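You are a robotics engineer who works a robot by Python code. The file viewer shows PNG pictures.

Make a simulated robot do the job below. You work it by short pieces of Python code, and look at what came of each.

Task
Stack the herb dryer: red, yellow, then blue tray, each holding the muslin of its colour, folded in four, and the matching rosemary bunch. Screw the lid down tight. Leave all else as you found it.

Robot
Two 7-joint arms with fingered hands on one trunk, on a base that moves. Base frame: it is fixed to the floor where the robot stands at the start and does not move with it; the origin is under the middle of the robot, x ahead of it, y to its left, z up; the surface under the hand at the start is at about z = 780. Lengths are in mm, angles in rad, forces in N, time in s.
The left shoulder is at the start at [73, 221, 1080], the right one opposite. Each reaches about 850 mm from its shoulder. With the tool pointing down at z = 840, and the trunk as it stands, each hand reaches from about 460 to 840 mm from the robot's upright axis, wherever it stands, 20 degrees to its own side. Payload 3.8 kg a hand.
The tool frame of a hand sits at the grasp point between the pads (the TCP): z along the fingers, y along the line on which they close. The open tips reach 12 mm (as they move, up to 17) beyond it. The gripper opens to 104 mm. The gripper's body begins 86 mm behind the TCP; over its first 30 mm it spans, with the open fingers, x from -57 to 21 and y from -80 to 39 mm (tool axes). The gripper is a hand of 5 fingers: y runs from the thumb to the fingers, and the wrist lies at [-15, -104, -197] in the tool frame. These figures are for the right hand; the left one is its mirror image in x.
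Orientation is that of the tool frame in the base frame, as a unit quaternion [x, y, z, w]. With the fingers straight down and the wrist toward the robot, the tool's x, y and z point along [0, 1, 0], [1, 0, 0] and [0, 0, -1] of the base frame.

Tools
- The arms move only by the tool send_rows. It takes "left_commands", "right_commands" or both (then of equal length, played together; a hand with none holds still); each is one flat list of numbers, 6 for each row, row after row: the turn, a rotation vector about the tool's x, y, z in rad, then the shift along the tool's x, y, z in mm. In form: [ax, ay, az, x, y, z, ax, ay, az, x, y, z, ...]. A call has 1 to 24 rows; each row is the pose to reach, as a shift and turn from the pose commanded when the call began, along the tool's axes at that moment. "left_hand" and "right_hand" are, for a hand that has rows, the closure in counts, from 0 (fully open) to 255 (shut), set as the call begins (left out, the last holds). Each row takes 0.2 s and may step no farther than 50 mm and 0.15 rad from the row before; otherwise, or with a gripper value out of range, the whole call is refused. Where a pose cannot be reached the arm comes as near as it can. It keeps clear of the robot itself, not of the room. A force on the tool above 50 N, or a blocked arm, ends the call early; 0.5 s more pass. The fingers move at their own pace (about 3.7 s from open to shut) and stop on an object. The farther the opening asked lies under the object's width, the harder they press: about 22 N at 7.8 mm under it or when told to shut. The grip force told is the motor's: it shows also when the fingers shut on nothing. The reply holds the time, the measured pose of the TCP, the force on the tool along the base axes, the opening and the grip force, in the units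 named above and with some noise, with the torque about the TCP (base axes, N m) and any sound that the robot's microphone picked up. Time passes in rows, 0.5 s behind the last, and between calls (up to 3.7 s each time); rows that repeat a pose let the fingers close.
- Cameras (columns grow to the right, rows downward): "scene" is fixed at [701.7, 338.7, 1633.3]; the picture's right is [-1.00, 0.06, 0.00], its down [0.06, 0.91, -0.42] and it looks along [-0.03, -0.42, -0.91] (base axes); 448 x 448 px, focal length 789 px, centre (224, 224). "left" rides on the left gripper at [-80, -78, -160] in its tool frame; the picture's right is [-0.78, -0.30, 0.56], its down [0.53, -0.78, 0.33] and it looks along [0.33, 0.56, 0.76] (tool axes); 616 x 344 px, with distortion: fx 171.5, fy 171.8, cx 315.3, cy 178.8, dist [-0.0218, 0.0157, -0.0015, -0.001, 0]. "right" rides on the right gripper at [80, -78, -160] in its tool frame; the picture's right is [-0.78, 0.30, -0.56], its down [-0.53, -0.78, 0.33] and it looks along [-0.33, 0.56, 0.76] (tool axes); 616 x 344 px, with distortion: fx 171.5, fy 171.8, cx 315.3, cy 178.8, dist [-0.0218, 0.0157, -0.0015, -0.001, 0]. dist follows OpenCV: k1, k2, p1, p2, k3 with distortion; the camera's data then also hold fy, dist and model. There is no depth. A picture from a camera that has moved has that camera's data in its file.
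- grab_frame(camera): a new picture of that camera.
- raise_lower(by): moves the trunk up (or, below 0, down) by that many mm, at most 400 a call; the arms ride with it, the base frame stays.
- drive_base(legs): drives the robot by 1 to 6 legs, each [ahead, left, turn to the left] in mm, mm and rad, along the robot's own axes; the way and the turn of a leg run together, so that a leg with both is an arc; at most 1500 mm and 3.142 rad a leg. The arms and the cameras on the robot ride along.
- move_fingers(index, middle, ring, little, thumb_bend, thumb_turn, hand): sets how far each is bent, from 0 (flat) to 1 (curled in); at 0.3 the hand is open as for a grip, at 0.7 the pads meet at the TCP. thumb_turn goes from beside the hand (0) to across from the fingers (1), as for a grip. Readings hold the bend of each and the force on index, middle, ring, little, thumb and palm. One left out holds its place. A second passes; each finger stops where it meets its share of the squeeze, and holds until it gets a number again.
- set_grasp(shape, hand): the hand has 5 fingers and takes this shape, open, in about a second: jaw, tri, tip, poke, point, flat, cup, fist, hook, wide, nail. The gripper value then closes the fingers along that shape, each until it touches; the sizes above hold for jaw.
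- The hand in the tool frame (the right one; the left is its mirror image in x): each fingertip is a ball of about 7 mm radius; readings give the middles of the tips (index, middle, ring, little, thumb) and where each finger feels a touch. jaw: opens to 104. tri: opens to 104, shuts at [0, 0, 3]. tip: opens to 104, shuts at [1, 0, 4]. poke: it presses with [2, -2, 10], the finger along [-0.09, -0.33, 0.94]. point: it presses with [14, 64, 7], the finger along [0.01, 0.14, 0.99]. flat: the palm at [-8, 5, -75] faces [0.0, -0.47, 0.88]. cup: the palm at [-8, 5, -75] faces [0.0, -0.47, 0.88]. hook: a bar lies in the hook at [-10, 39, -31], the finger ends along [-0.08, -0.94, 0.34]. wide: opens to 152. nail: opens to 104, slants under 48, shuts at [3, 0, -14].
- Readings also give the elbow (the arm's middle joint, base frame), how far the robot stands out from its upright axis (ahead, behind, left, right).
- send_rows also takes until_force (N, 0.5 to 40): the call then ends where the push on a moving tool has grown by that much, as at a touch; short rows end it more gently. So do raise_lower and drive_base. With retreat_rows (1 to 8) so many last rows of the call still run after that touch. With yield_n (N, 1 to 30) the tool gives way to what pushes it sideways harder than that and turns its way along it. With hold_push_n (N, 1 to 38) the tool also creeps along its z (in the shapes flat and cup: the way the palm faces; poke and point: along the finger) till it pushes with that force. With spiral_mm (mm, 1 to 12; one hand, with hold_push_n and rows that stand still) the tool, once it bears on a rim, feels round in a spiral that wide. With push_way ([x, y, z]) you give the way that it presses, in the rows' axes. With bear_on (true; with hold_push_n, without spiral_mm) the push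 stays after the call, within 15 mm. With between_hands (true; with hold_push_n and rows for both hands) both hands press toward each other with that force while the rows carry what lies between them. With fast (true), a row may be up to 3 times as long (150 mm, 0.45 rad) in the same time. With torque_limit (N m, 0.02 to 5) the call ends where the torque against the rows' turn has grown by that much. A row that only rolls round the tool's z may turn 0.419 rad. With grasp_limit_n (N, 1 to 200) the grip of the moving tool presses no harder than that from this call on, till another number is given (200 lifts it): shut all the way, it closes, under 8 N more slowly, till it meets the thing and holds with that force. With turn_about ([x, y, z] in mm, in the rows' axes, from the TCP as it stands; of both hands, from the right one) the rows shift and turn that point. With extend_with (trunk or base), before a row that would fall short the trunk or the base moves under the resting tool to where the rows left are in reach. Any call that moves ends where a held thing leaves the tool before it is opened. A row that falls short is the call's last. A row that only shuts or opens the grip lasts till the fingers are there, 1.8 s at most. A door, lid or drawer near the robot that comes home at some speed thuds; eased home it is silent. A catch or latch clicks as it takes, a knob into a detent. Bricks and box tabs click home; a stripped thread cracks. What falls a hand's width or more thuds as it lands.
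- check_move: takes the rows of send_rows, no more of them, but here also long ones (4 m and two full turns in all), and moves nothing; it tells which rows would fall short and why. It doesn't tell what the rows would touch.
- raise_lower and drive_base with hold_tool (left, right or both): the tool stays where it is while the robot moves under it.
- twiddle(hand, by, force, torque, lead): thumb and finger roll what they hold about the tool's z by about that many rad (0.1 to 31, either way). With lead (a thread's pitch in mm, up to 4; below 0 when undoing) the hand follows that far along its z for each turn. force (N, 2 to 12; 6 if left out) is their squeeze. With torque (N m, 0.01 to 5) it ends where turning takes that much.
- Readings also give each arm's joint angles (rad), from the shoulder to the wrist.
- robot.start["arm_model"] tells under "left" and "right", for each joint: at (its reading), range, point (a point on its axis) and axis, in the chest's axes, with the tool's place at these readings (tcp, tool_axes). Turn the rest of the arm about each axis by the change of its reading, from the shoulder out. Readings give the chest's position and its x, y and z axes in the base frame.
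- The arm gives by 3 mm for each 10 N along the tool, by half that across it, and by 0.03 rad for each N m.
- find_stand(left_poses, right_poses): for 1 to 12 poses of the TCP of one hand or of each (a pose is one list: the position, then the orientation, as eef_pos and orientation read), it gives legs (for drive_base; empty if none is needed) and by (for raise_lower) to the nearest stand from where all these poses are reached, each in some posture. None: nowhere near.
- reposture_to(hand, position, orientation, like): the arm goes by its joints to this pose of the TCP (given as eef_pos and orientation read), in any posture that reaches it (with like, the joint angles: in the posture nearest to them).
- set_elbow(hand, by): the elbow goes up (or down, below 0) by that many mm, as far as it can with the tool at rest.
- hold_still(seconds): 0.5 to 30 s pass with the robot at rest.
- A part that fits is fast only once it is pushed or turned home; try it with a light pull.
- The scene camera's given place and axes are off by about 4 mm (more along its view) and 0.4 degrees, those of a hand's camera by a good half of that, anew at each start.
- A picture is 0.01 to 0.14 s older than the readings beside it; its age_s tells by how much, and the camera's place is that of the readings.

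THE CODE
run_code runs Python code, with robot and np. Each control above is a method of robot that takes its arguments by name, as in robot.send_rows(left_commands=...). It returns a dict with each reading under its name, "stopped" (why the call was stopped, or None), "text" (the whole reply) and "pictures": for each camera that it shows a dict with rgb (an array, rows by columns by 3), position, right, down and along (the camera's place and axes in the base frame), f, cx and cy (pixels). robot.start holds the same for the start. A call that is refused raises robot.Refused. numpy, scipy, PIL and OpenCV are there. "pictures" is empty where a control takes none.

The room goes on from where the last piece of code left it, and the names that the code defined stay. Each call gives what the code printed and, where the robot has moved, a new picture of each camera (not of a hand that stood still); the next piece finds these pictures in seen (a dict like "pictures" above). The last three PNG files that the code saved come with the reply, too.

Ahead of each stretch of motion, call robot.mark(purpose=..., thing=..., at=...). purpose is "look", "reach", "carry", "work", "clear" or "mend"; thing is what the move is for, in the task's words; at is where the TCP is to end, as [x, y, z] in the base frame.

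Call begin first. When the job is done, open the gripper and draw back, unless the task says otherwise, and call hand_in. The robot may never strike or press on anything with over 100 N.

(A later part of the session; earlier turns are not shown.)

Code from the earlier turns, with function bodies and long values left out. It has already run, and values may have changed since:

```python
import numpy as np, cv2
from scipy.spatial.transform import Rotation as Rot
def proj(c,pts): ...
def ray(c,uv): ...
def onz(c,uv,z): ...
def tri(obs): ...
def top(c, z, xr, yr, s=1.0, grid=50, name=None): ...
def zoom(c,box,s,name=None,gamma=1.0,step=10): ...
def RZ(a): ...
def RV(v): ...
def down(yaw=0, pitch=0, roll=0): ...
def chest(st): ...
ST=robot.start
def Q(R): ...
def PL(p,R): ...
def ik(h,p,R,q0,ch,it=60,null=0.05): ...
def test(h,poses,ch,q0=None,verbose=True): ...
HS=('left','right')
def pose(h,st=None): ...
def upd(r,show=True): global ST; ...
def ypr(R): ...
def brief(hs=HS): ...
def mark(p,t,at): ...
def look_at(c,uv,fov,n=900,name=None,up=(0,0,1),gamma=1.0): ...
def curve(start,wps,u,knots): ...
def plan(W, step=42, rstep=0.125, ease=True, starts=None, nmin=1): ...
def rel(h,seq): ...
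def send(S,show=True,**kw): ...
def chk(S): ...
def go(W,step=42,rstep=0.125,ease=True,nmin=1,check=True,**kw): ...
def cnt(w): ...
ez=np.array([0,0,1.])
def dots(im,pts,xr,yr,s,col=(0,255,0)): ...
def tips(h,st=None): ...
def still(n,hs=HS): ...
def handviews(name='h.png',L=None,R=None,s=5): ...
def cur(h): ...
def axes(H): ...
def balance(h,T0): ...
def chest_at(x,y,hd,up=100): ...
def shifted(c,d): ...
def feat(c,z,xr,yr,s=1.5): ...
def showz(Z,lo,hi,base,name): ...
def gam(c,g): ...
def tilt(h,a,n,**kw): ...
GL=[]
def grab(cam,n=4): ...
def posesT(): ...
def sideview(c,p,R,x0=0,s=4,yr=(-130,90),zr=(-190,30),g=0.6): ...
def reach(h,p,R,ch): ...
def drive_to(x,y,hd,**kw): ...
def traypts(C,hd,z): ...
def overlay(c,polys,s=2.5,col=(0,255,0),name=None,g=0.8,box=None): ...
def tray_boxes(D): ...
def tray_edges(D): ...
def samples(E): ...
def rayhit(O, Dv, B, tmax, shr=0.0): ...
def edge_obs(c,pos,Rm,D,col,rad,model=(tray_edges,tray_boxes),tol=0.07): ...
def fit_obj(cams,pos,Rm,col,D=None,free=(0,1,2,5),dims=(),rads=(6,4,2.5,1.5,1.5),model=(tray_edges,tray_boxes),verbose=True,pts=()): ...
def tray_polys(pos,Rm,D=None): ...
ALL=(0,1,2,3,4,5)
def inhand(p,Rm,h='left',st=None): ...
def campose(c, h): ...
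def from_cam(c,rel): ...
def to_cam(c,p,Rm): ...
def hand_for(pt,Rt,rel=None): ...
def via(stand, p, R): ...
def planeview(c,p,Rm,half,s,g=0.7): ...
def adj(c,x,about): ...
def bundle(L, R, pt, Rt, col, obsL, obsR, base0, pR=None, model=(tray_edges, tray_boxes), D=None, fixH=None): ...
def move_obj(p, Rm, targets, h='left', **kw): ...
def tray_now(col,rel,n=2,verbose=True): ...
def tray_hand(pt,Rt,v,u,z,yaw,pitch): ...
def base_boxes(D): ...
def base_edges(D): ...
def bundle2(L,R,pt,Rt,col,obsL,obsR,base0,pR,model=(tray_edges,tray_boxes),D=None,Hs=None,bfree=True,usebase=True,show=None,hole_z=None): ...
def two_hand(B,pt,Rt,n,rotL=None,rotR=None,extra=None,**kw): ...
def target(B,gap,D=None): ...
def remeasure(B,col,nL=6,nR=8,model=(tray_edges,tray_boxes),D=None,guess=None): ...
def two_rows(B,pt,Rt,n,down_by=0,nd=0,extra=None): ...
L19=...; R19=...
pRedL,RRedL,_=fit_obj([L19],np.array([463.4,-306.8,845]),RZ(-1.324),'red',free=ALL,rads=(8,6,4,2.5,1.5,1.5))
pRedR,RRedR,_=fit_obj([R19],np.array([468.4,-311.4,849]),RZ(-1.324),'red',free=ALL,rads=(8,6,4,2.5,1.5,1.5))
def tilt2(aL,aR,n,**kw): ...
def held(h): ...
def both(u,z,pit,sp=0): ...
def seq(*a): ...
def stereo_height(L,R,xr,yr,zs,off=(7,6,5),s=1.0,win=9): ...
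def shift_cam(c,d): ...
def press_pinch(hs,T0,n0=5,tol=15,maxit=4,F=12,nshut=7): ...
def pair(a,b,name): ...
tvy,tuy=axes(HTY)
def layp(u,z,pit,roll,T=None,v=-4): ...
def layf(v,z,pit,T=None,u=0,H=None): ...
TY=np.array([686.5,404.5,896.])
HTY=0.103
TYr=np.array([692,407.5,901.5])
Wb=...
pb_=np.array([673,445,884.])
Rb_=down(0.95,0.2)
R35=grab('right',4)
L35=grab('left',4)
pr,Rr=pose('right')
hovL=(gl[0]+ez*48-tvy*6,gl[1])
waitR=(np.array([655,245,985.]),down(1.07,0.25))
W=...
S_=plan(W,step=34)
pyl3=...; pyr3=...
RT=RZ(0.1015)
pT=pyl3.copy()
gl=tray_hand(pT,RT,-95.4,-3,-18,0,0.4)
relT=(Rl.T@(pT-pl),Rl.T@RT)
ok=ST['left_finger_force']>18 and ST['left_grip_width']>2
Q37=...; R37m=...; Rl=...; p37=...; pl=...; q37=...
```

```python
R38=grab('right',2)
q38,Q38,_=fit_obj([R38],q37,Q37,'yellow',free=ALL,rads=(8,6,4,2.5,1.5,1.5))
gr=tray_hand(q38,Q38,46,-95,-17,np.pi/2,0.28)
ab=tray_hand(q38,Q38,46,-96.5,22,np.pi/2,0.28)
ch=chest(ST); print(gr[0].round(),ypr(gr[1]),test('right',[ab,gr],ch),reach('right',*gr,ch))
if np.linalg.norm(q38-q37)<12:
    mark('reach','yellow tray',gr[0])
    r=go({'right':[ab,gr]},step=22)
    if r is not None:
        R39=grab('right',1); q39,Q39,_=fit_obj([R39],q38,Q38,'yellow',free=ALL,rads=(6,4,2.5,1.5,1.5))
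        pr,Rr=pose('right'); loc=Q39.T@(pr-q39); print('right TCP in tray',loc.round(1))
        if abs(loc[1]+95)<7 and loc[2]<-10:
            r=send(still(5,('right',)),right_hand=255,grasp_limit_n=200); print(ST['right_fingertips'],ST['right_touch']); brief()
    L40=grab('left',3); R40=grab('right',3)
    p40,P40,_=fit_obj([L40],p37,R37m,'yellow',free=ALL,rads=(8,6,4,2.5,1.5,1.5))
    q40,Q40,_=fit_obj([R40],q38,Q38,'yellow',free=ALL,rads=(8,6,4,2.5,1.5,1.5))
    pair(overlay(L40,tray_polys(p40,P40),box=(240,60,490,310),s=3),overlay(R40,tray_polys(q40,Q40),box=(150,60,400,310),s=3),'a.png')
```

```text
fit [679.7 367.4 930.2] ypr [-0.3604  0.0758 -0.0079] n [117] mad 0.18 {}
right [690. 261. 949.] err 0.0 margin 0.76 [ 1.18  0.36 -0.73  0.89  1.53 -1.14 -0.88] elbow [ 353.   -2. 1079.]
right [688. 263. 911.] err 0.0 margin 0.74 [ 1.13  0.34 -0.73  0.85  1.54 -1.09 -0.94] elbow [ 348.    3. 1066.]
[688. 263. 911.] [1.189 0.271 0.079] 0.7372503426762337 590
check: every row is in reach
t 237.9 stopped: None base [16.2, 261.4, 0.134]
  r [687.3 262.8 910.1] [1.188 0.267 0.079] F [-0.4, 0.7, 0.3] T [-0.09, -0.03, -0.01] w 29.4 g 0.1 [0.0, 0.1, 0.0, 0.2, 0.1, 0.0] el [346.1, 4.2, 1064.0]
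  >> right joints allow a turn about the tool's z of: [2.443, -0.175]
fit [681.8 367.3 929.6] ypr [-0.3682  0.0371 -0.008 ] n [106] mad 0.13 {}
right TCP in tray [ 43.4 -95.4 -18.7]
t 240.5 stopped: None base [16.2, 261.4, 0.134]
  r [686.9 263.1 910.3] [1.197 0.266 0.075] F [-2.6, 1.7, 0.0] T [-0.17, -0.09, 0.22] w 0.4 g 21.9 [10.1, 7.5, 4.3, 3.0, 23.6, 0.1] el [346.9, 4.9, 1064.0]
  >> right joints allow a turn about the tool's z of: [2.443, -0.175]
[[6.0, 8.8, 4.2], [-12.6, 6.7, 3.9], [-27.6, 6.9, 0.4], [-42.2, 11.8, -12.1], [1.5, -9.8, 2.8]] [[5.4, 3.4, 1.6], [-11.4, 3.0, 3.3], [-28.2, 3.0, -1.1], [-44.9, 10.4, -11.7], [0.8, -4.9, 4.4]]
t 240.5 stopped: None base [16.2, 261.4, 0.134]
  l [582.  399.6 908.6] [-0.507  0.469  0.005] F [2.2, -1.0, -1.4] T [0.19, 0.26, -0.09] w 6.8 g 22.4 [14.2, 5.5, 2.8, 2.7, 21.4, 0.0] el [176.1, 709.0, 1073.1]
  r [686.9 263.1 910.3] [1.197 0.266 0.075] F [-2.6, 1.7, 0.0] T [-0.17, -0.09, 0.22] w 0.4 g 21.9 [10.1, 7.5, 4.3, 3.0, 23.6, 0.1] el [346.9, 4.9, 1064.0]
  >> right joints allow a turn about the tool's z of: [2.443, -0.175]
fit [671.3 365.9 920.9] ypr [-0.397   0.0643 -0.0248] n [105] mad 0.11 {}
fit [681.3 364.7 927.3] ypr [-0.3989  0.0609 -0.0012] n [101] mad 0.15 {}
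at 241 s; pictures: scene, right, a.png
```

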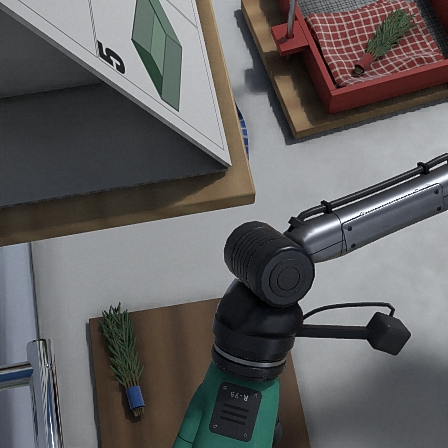

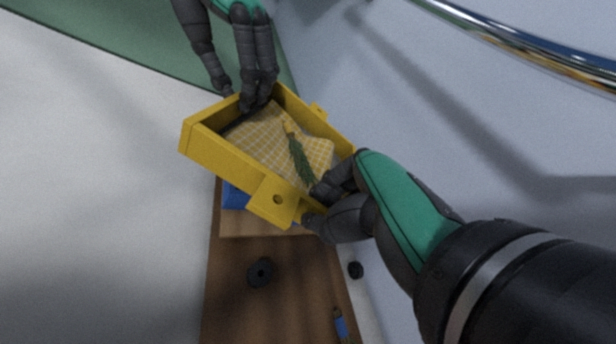

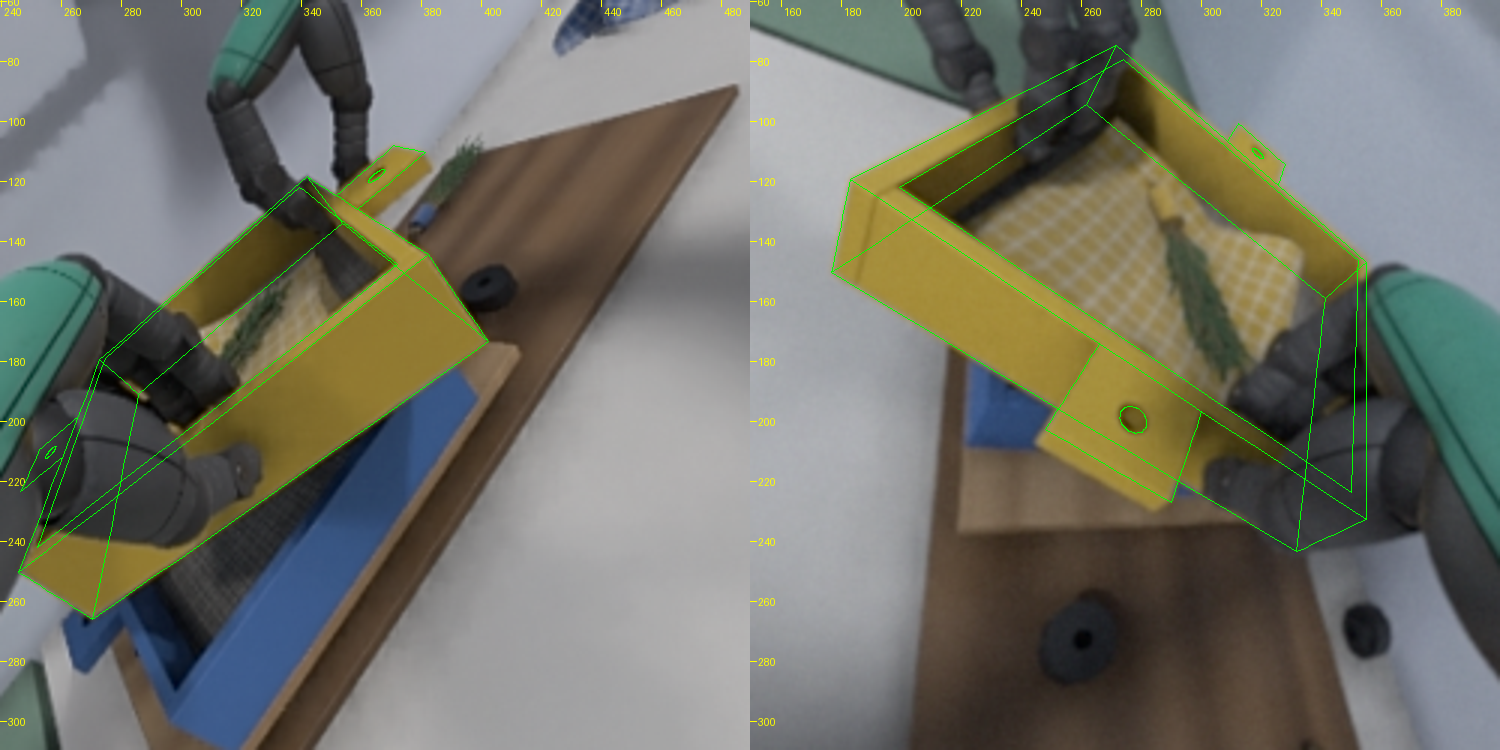

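```python
def eul(y,p,r): return Rot.from_euler('ZYX',[y,p,r]).as_matrix()
ONL=(np.array([463.4,-306.8,0]),eul(-1.324,-0.0095,-0.0015)); ONR=(np.array([468.4,-311.4,3.8]),eul(-1.3258,0.0006,0.0237))
def rigid_rows(fr,to,n,zfirst=0.0):
    # fr,to: {hand:(p,R)} object pose in each hand's own frame
    w=np.ones(n); 
    if n>=4: w[0]=0.5; w[-1]=0.45
    if n>=8: w[0]=0.35; w[1]=0.75; w[-2]=0.75; w[-1]=0.35
    ts=np.cumsum(w)/w.sum(); S={}
    for h in fr:
        p,R=pose(h); a,A=fr[h]; b,Bm=to[h]; rv=Rot.from_matrix(Bm@A.T).as_rotvec(); S[h]=[]
        for t in ts:
            M=RV(rv*t); c=a+(b-a)*t; c[2]=a[2]+(b[2]-a[2])*((1-zfirst)*t+zfirst*(1-(1-t)**2))
            S[h].append((c+M@(p-a),M@R))
    return S
SD=(-168,-192,-0.077)
to={'left':via(SD,ONL[0]+ez*1010,ONL[1]),'right':via(SD,ONR[0]+ez*1010,ONR[1])}
S_=rigid_rows({'left':(p40,P40),'right':(q40,Q40)},to,12,zfirst=0.8)
for h in HS: print(h,S_[h][-1][0].round(),ypr(S_[h][-1][1]))
if chk(S_):
    mark('carry','yellow tray',[436,-219,872])
    r=send(S_)
    print(ST['left_fingertips'],ST['right_fingertips'])
    L41=grab('left',2); R41=grab('right',2)
    p41,P41,_=fit_obj([L41],*to['left'],'yellow',free=ALL,rads=(8,6,4,2.5,1.5,1.5))
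    q41,Q41,_=fit_obj([R41],*to['right'],'yellow',free=ALL,rads=(8,6,4,2.5,1.5,1.5))
    print(to['left'][0].round(1),ypr(to['left'][1]),to['right'][0].round(1))
    if r['stopped'] is None and p41[2]>1003 and np.linalg.norm(p41-to['left'][0])<8:
        r=drive_to(*SD)
        L42=grab('left',5); R42=grab('right',6)
        p42,P42,_=fit_obj([L42],*from_cam(L42,*to_cam(L41,p41,P41)),'yellow',free=ALL,rads=(8,6,4,2.5,1.5,1.5))
        q42,Q42,_=fit_obj([R42],*from_cam(R42,*to_cam(R41,q41,Q41)),'yellow',free=ALL,rads=(8,6,4,2.5,1.5,1.5))
        pair(zoom(L42,(290,70,480,260),4),zoom(R42,(170,70,360,260),4),'a.png')
```

```text
left [613. 365. 991.] [-1.241  0.539  0.042]
right [602. 197. 997.] [0.498 0.289 0.012]
check: every row is in reach
t 243.4 stopped: None base [16.2, 261.4, 0.134]
  l [613.2 365.  990.6] [-1.243  0.54   0.052] F [1.7, -2.2, -1.2] T [0.3, 0.09, -0.06] w 6.8 g 22.3 [14.8, 5.2, 2.4, 2.1, 20.8, 0.0] el [247.0, 661.1, 1108.9]
  r [602.  196.7 997.1] [0.5   0.282 0.016] F [-1.4, 2.3, 0.1] T [-0.18, 0.08, 0.29] w 1.0 g 22.1 [8.9, 8.8, 5.1, 4.9, 25.4, 0.1] el [271.9, -131.0, 1051.0]
  >> left joints allow a turn about the tool's z of: [0.873, -0.524]
  >> right joints allow a turn about the tool's z of: [1.396, -3.316]
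[[-4.8, 14.2, 4.6], [11.0, 11.9, 4.1], [27.7, 12.5, 0.2], [43.2, 13.1, -12.5], [-0.1, -6.0, 2.3]] [[4.6, 8.2, 3.3], [-9.8, 7.0, 3.0], [-27.1, 7.3, 0.0], [-42.7, 9.5, -12.1], [0.2, -10.2, 3.2]]
fit [ 658.7  281.1 1010. ] ypr [-1.1129 -0.0049  0.0109] n [108] mad 0.13 {}
fit [ 662.8  276.6 1015.5] ypr [-1.1104 -0.0025  0.0388] n [99] mad 0.13 {}
[ 657.6  281.4 1010. ] [ 0.458 -0.001  3.132] [ 663.5  277.9 1013.8]
t 246.9 stopped: None base [-164.3, -197.8, -0.074]
  l [ 436.3 -217.6  991.3] [-1.449  0.537  0.054] F [1.6, -2.6, -0.8] T [0.31, -0.04, 0.04] w 6.3 g 21.9 [15.7, 4.6, 2.1, 2.6, 20.9, 0.0] el [139.1, 149.2, 1109.1]
  r [ 390.3 -379.6  996.8] [0.298 0.282 0.014] F [-2.1, 2.7, -0.6] T [-0.2, 0.09, 0.37] w 0.6 g 22.2 [7.6, 7.2, 2.8, 9.4, 24.4, 0.0] el [1.1, -631.0, 1051.0]
Traceback (most recent call last):
  File "code118", line 30, in <module>
    p42,P42,_=fit_obj([L42],*from_cam(L42,*to_cam(L41,p41,P41)),'yellow',free=ALL,rads=(8,6,4,2.5,1.5,1.5))
                             ~~~~~~~~^^^^^^^^^^^^^^^^^^^^^^^^^^
TypeError: from_cam() takes 2 positional arguments but 3 were given
at 247 s; pictures: scene, right, left
```

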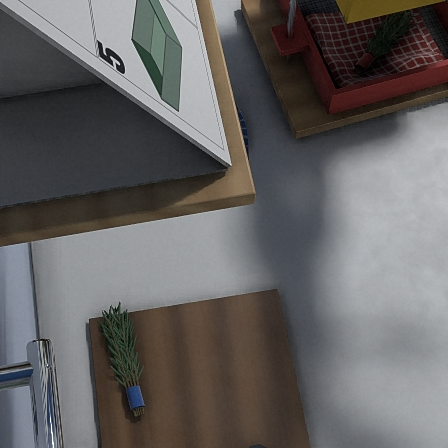

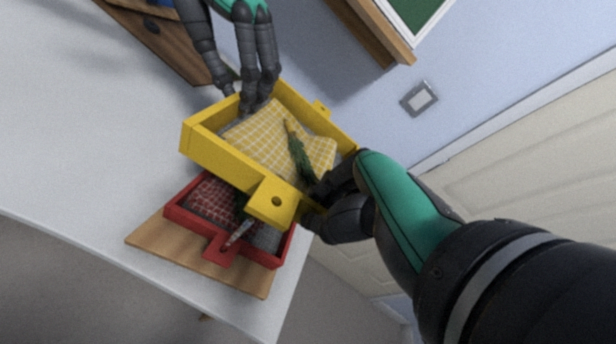

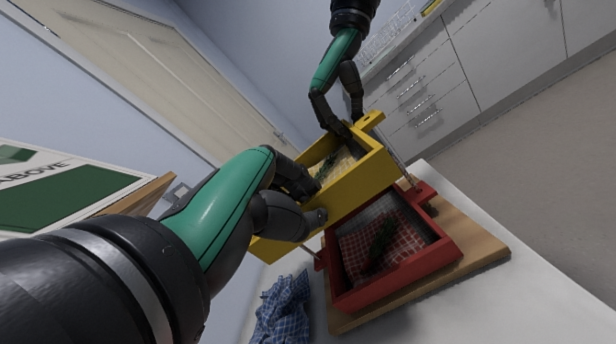

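```python
p42,P42,_=fit_obj([L42],*from_cam(L42,to_cam(L41,p41,P41)),'yellow',free=ALL,rads=(8,6,4,2.5,1.5,1.5))
q42,Q42,_=fit_obj([R42],*from_cam(R42,to_cam(R41,q41,Q41)),'yellow',free=ALL,rads=(8,6,4,2.5,1.5,1.5))
a42,A42,_=fit_obj([L42],ONL[0]+ez*845,ONL[1],'red',free=ALL,rads=(6,4,2.5,1.5,1.5))
b42,B42,_=fit_obj([R42],ONR[0]+ez*845,ONR[1],'red',free=ALL,rads=(6,4,2.5,1.5,1.5))
def rodlines(p,R,H=108): return [[p+R@[0,s*116,0],p+R@[0,s*116,H]] for s in(-1,1)]
pair(overlay(L42,tray_polys(a42,A42)+rodlines(a42,A42),box=(280,90,520,330),s=3.3),overlay(R42,tray_polys(b42,B42)+rodlines(b42,B42),box=(130,70,370,310),s=3.3),'a.png')
for nm,(p,P_,a,A_) in dict(L=(p42,P42,a42,A42),R=(q42,Q42,b42,B42)).items():
    print(nm,[(A_.T@(p+P_@[0,s*116,-8]-a)-[0,s*116,108]).round(1) for s in(-1,1)])
```

```text
fit [ 462.2 -309.1 1010.5] ypr [-1.3195 -0.0073  0.0299] n [108] mad 0.13 {}
fit [ 465.9 -314.4 1015.6] ypr [-1.3228 -0.0063  0.0536] n [99] mad 0.19 {}
fit [ 460.8 -306.6  846.1] ypr [-1.3237  0.0005 -0.0129] n [127] mad 0.12 {}
fit [ 468.8 -310.5  850.6] ypr [-1.3231  0.0098  0.017 ] n [97] mad 0.09 {}
L [array([ 3.2, -0.9, 43.4]), array([ 2.2, -1.1, 53.3])]
R [array([ 1.7, -0.6, 44.8]), array([ 1.5, -0.8, 53.3])]
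at 247 s; pictures: a.png
```

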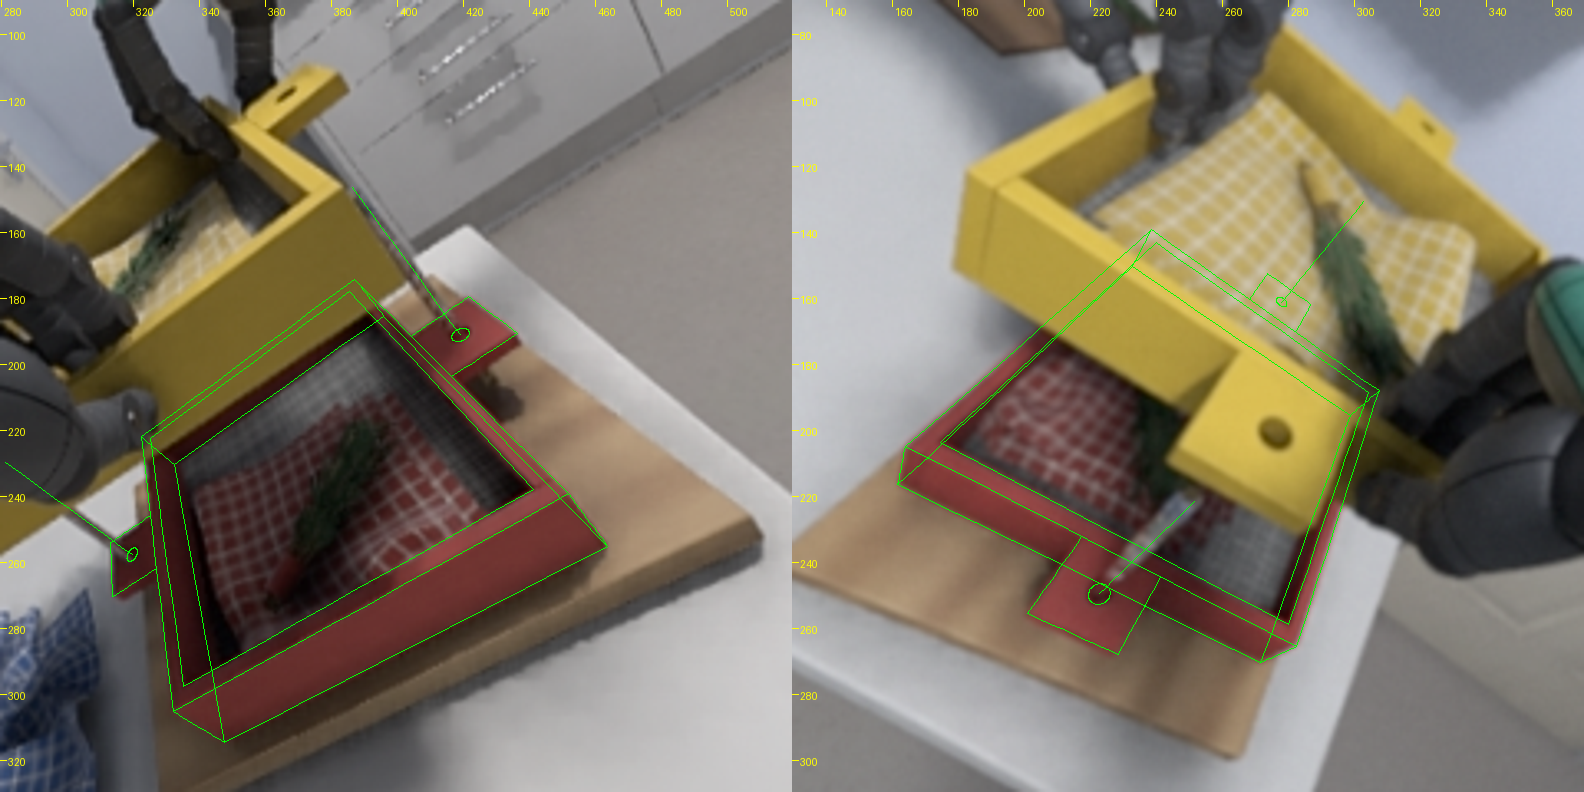

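```python
def shift_rows(fr,d,rv,n,down_by=0,nd=0,extra=None):
    S={}
    for h in fr:
        p,R=pose(h); a=fr[h]; S[h]=[]; e=np.array((extra or {}).get(h,[0,0,0.]))
        for t in np.arange(1,n+1)/n:
            M=RV(np.asarray(rv)*t); S[h].append((a+(d+e)*t+M@(p-a),M@R))
        pe,Re=S[h][-1]; S[h]+=[(pe-ez*down_by*t,Re) for t in np.arange(1,nd+1)/max(nd,1)]
    return S
rv=0.5*(Rot.from_matrix(A42@P42.T).as_rotvec()+Rot.from_matrix(B42@Q42.T).as_rotvec()); print(rv)
Fl=np.array(ST['left_wrist_force']); Fr=np.array(ST['right_wrist_force']); fi=(Fl-Fr)/2; fi[2]=0
# relieve the squeeze between the hands: each gives way along the force on it
ex={'left':fi*0.3,'right':-fi*0.3}; print(ex)
S_=shift_rows({'left':p42,'right':q42},np.array([1.2,2.5,-38]),rv*0.9,4,extra=ex)
mark('carry','yellow tray',[436,-219,872])
r=send(S_)
L43=grab('left',6); R43=grab('right',8)
p43,P43,_=fit_obj([L43],p42+[1.2,2.5,-38],A42,'yellow',free=ALL,rads=(8,6,4,2.5,1.5,1.5))
q43,Q43,_=fit_obj([R43],q42+[1.2,2.5,-38],B42,'yellow',free=ALL,rads=(8,6,4,2.5,1.5,1.5))
a43,A43,_=fit_obj([L43],a42,A42,'red',free=ALL,rads=(6,4,2.5,1.5,1.5))
b43,B43,_=fit_obj([R43],b42,B42,'red',free=ALL,rads=(6,4,2.5,1.5,1.5))
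for nm,(p,P_,a,A_) in dict(L=(p43,P43,a43,A43),R=(q43,Q43,b43,B43)).items():
    print(nm,[(A_.T@(p+P_@[0,s*116,-8]-a)-[0,s*116,108]).round(1) for s in(-1,1)])
pair(zoom(L43,(340,80,440,190),7,step=5),zoom(R43,(205,170,305,280),7,step=5),'a.png')
```

```text
[ 0.00186821  0.04145401 -0.00225588]
{'left': array([ 0.555, -0.795,  0.   ]), 'right': array([-0.555,  0.795, -0.   ])}
t 248.1 stopped: None base [-164.1, -197.5, -0.074]
  l [ 439.  -214.1  953.8] [-1.431  0.533  0.02 ] F [2.4, 0.2, -0.8] T [0.33, 0.02, -0.08] w 6.4 g 21.5 [15.2, 4.4, 2.4, 2.2, 22.7, 0.0] el [138.0, 140.0, 1091.9]
  r [ 390.9 -374.9  960.7] [0.308 0.243 0.021] F [-2.1, 0.4, -0.4] T [-0.22, 0.1, 0.28] w 0.7 g 21.8 [8.1, 7.7, 1.8, 9.2, 24.1, 0.0] el [-1.7, -626.8, 1041.0]
  >> left joints allow a turn about the tool's z of: [0.698, -0.524]
  >> right joints allow a turn about the tool's z of: [1.396, -3.142]
fit [ 464.4 -306.   972.1] ypr [-1.3354  0.001  -0.0051] n [108] mad 0.20 {}
fit [ 468.  -311.3  977. ] ypr [-1.3358  0.0022  0.0212] n [100] mad 0.17 {}
fit [ 461.7 -306.8  845.6] ypr [-1.3226  0.0025 -0.012 ] n [111] mad 0.14 {}
fit [ 468.6 -310.8  850.3] ypr [-1.3237  0.0053  0.0173] n [88] mad 0.09 {}
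L [array([-1.9,  1.4,  9.7]), array([ 1.1,  1.4, 11.2])]
R [array([-1.7,  1.6, 10.2]), array([ 1.1,  1.6, 11.2])]
at 248 s; pictures: scene, right, left, a.png
```

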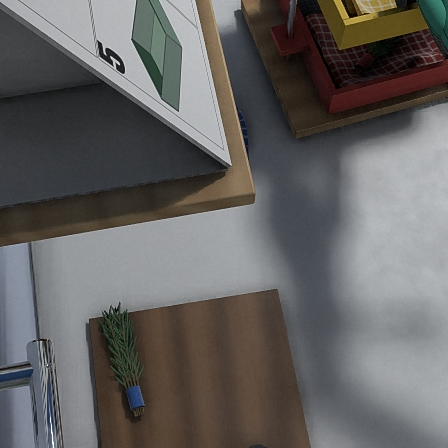

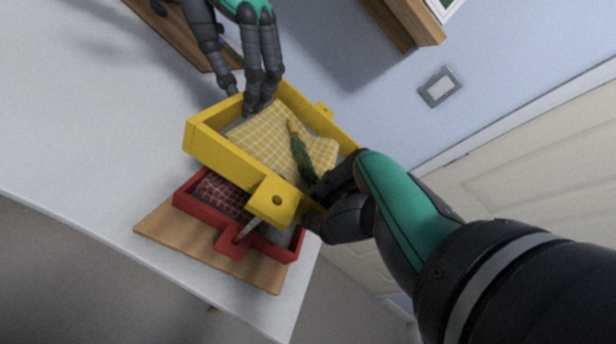

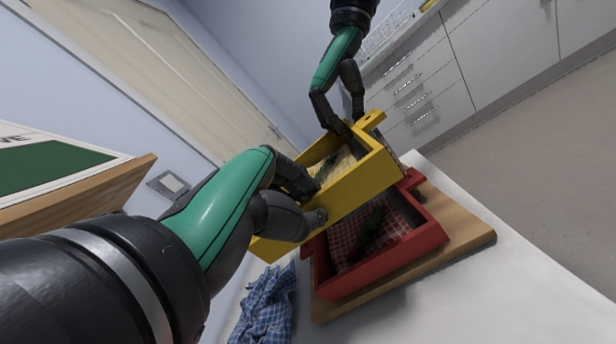

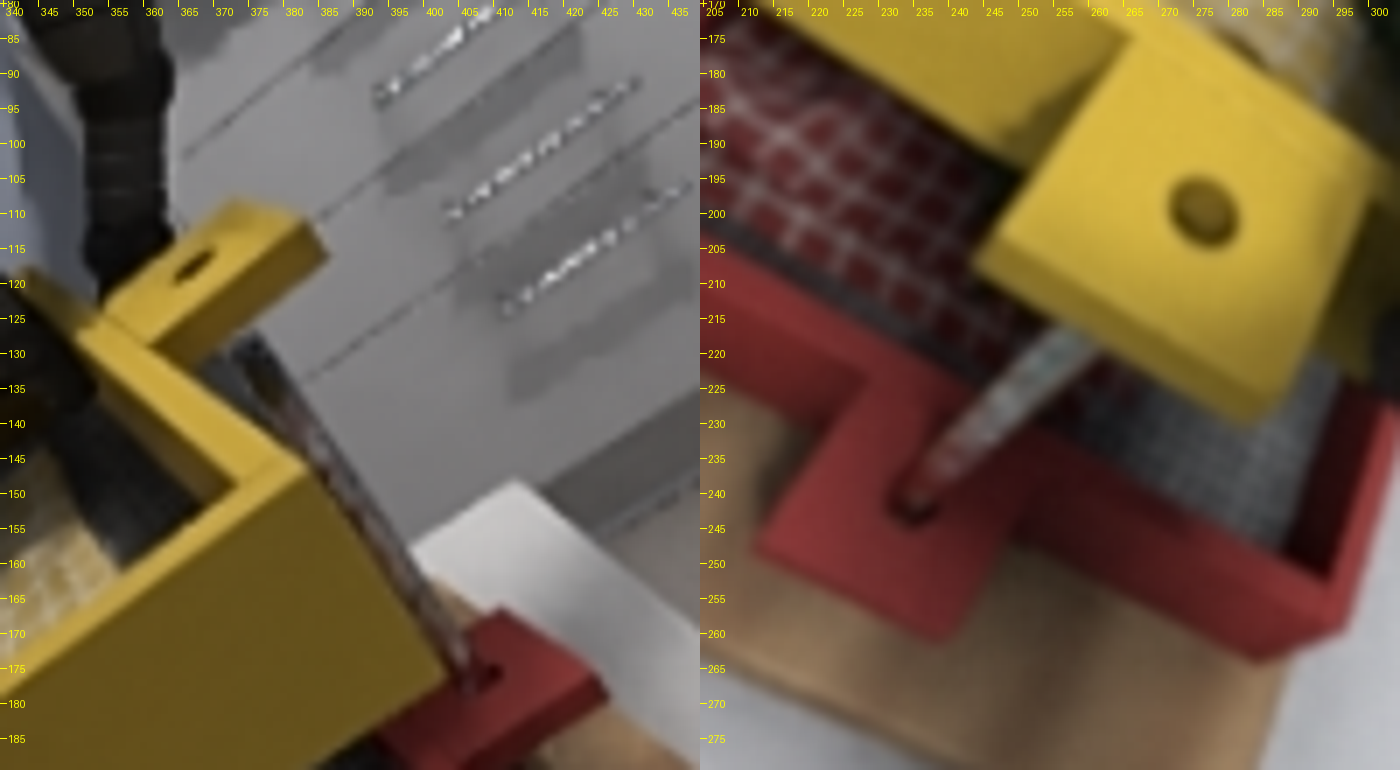

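```python
def plane_err(c,pts,hole):
    n=np.cross(ray(c,pts[0]),ray(c,pts[1])); n/=np.linalg.norm(n); return n,n@(hole-c['position'])
hL=p43+P43@[0,-116,0]; hR=q43+Q43@[0,-116,0]
print(proj(L43,hL),proj(R43,hR))
hL=onz(L43,(367.3,117.5),hL[2]) if False else L43['position']+ray(L43,(367.3,117.5))*np.linalg.norm(hL-L43['position'])
hR=R43['position']+ray(R43,(276.8,200))*np.linalg.norm(hR-R43['position'])
n1,e1=plane_err(L43,[(406,177),(374.5,128)],hL); n2,e2=plane_err(R43,[(235.5,240.5),(259,218)],hR)
dn=np.linalg.solve(np.array([n1[:2],n2[:2]]),[e1,e2]); vv,uu=axes(-1.3235); print(n1.round(2),n2.round(2),e1,e2,'near hole error (v,u)',dn@vv[:2],dn@uu[:2])
```

```text
[367.64433759 118.23404782] [276.13839432 200.10079564]
[-1.   -0.06 -0.01] [-0.03 -1.   -0.  ] -0.44087619073942413 -0.6067091960334036 near hole error (v,u) -0.47815290992819987 0.5368106681708874
at 248 s; pictures: none, as the robot has not moved
```

```python
d=vv*(-0.4)+uu*(-0.8)-ez*4
S_=shift_rows({'left':p43,'right':q43},d,[0,0.004,0.0105],2,down_by=30,nd=7)
mark('carry','yellow tray',[438,-214,868])
r=send(S_,until_force=3.5)
L44=grab('left',3); R44=grab('right',3)
pair(zoom(L44,(290,70,480,260),4),zoom(R44,(190,70,380,260),4),'a.png')
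```

```text
t 250.3 stopped: None base [-164.2, -197.5, -0.074]
  l [ 436.4 -214.2  920.4] [-1.416  0.531  0.01 ] F [2.3, 0.5, -0.8] T [0.35, -0.04, -0.02] w 6.4 g 22.0 [15.1, 4.4, 2.2, 2.6, 22.6, 0.0] el [134.0, 135.0, 1077.1]
  r [ 390.7 -375.   927.2] [0.314 0.236 0.02 ] F [-2.5, 0.0, -0.3] T [-0.18, 0.09, 0.3] w 0.8 g 22.3 [7.8, 7.6, 1.7, 9.3, 24.5, 0.0] el [-9.0, -624.0, 1032.1]
  >> left joints allow a turn about the tool's z of: [0.698, -0.524]
  >> right joints allow a turn about the tool's z of: [1.571, -3.142]
at 250 s; pictures: scene, right, left, a.png
```

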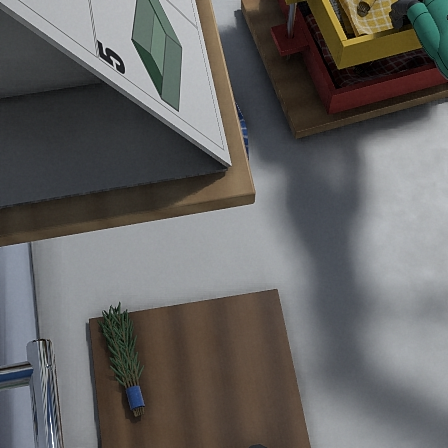

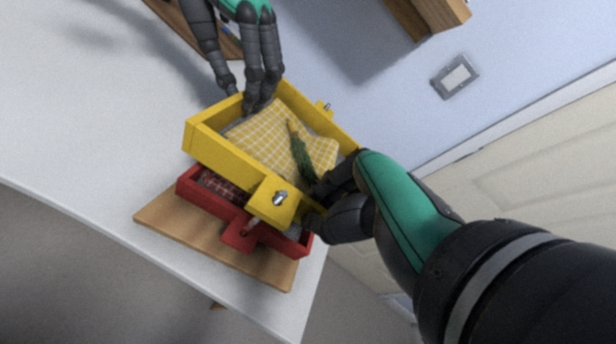

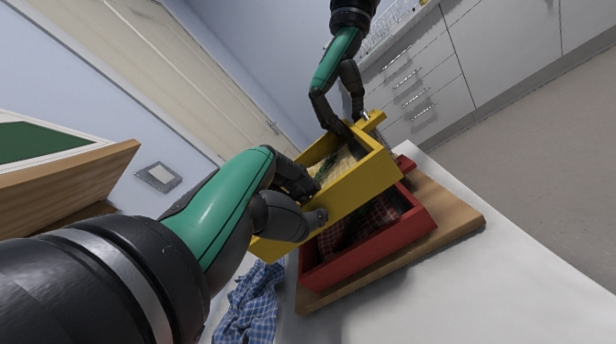

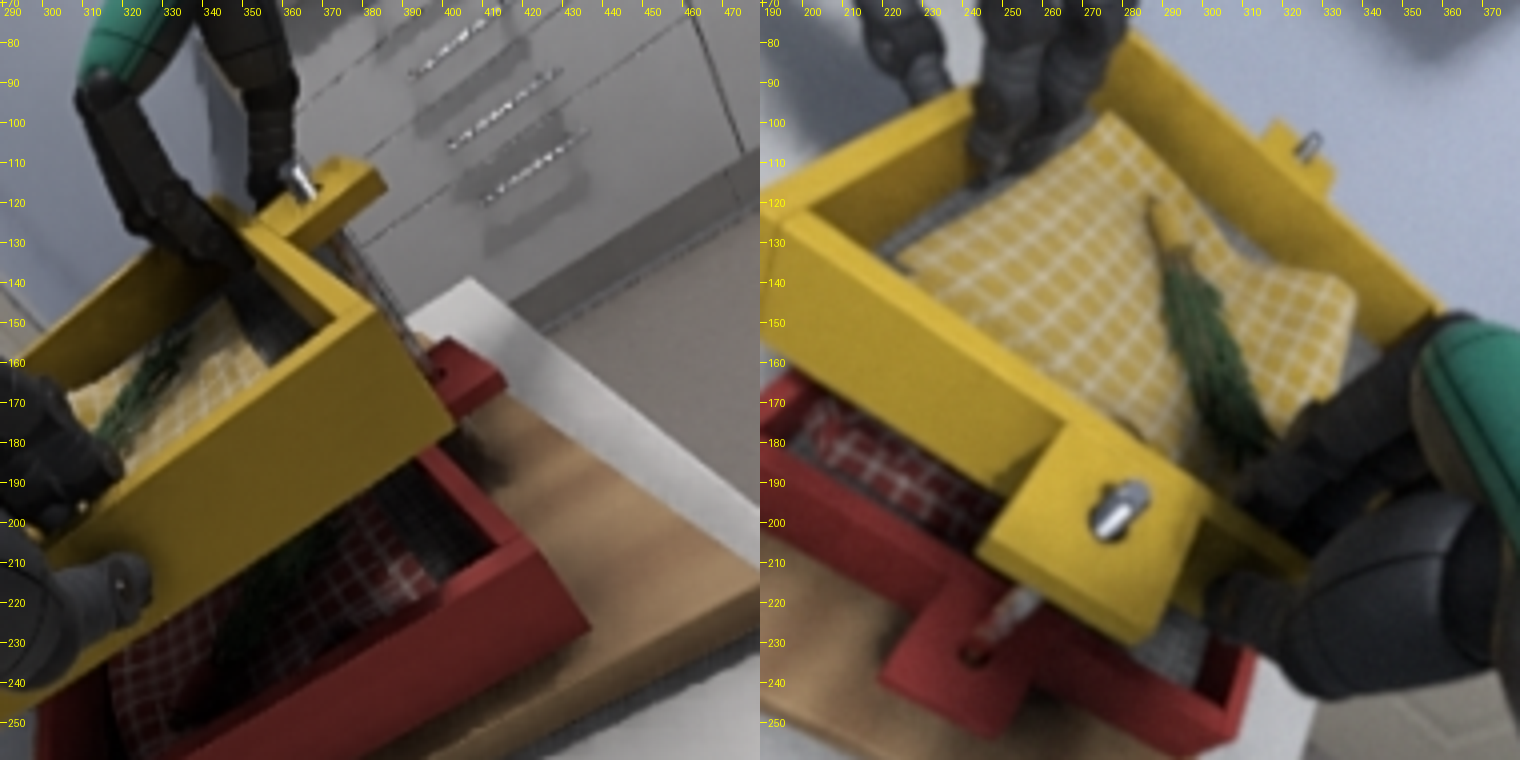

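```python
S_={}
for h in HS:
    p_,R_=pose(h); S_[h]=[(p_-ez*d,R_) for d in np.r_[np.linspace(5,50,10),53,56,59]]
r=send(S_,until_force=5)
L45=grab('left',3); R45=grab('right',3)
p45,P45,_=fit_obj([L45],ONL[0]+ez*886,ONL[1],'yellow',free=ALL,rads=(6,4,2.5,1.5,1.5))
a45,A45,_=fit_obj([L45],a43,A43,'red',free=(0,1,2),rads=(4,2.5,1.5,1.5))
pair(zoom(L45,(290,70,480,260),4),zoom(R45,(170,70,360,260),4),'a.png')
```

```text
t 253.5 stopped: stopped in row 13 (left hand): the force on the tool changed by as much as was asked; the commanded pose now lies on the row's line, as far along as the tool got base [-164.1, -197.5, -0.074]
  l [ 437.1 -214.   867.7] [-1.413  0.524  0.014] F [3.1, 1.6, 0.3] T [0.33, 0.03, -0.04] w 6.0 g 21.8 [14.8, 4.8, 2.4, 1.6, 23.2, 0.1] el [131.3, 117.0, 1056.8]
  r [ 390.4 -374.8  874.2] [0.324 0.236 0.019] F [-1.7, -0.4, 1.4] T [-0.18, 0.14, 0.23] w 0.1 g 21.6 [8.4, 8.2, 0.8, 10.0, 24.1, 0.0] el [-19.0, -618.1, 1017.0]
  >> left joints allow a turn about the tool's z of: [0.524, -0.524]
  >> right joints allow a turn about the tool's z of: [2.443, -3.142]
  >> stopped in row 13 (left hand): the force on the tool changed by as much as was asked; the commanded pose now lies on the row's line, as far along as the tool got
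fit [ 463.3 -305.2  885.5] ypr [-1.3269  0.0057 -0.0144] n [107] mad 0.15 {}
fit [ 463.3 -306.5  844.2] ypr [-1.3226  0.0025 -0.012 ] n [54] mad 0.11 {}
at 254 s; pictures: scene, right, left, a.png
```

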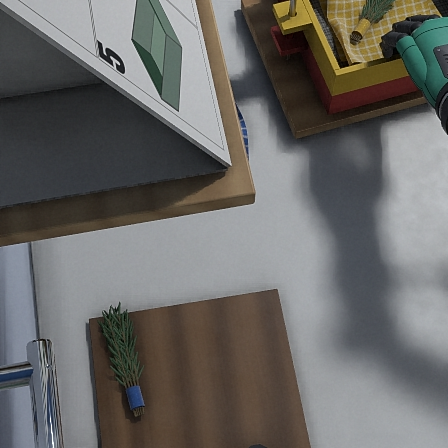

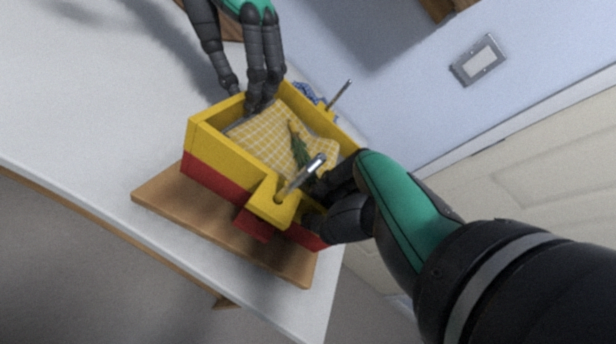

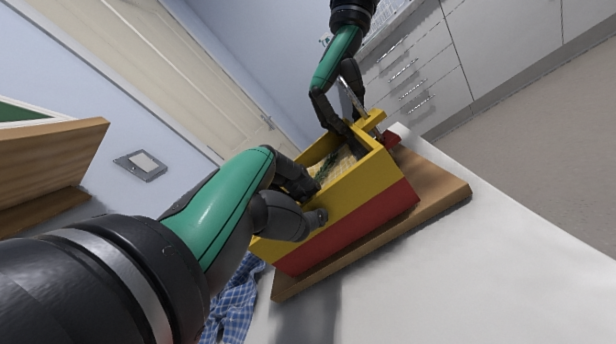

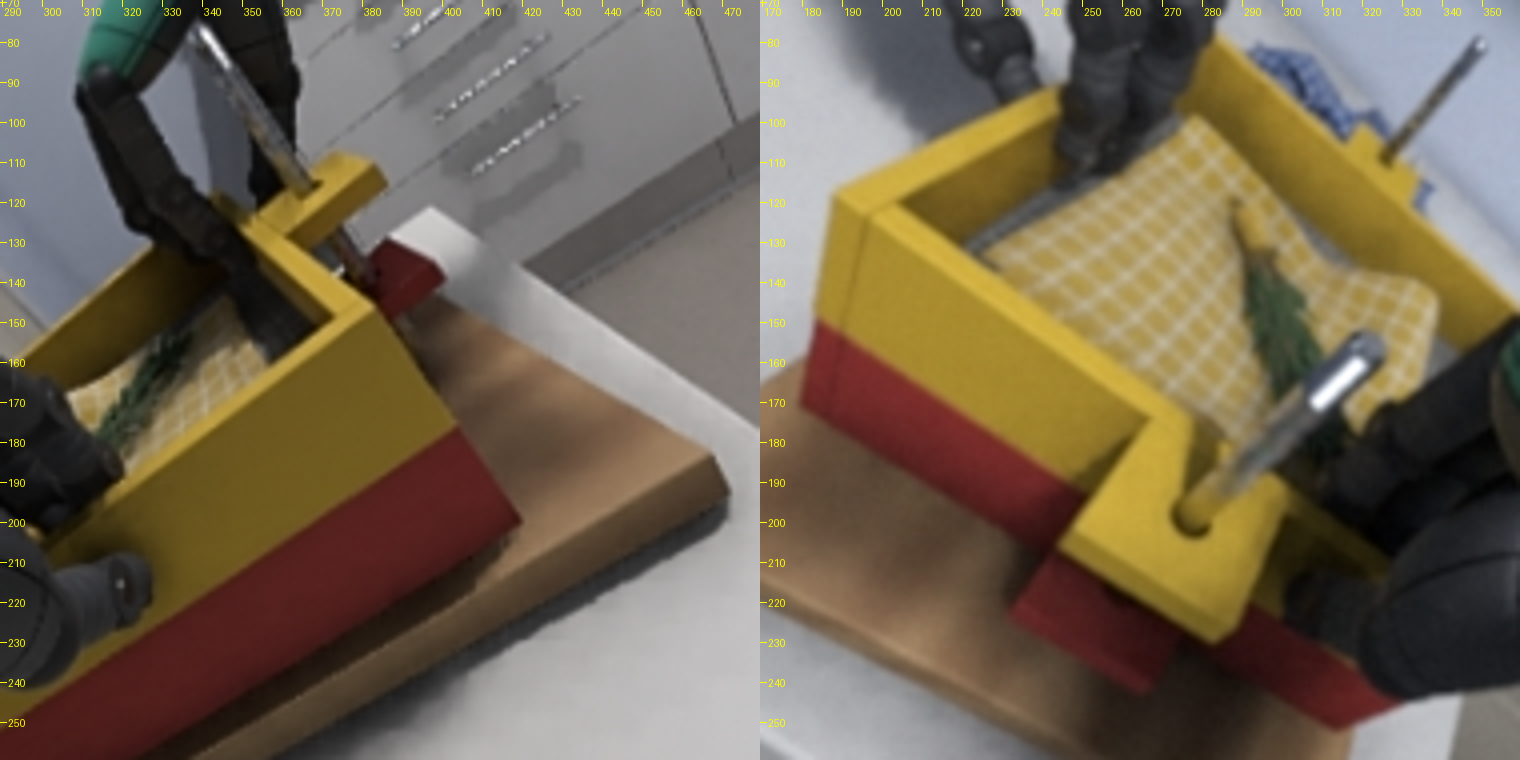

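```python
R19s=shift_cam(R19,pRedL-pRedR+[0,0,3])
for nm,a,b in[('NL',(325,164.5),(215.5,94)),('NR',(364,111),(282,131)),('FL',(301.5,143),(242.5,68.5)),('FR',(330,99.5),(294,99)),('FR2',(345,99),(294,99))]:
    print(nm,tri([(L19,a),(R19s,b)]),onz(L19,a,781).round(),onz(R19,b,787).round())
pair(top(L19,782,(580,920),(-380,-40),2.2,grid=50),top(R19,788,(580,920),(-380,-40),2.2,grid=50),'a.png')
pair(top(L42,782,(580,920),(-380,-40),2.2,grid=50),top(GL[3],782,(580,920),(-380,-40),2.2,grid=50),'b.png')
```

```text
NL (array([ 635. , -127.2,  786.5]), array([2.5, 2.5])) [ 637. -127.  781.] [ 652. -119.  787.]
NR (array([ 689.8, -317. ,  782.9]), array([1.6, 1.6])) [ 689. -317.  781.] [ 702. -313.  787.]
FL (array([ 800.8, -105.5,  789.9]), array([3.5, 3.5])) [ 808. -104.  781.] [829. -94. 787.]
FR (array([ 847.1, -284.4,  802.5]), array([3.6, 3.6])) [ 877. -290.  781.] [ 899. -278.  787.]
FR2 (array([ 686.9, -289.8,  880.5]), array([17.9, 17.9])) [ 807. -319.  781.] [ 899. -278.  787.]
at 254 s; pictures: a.png, b.png
```

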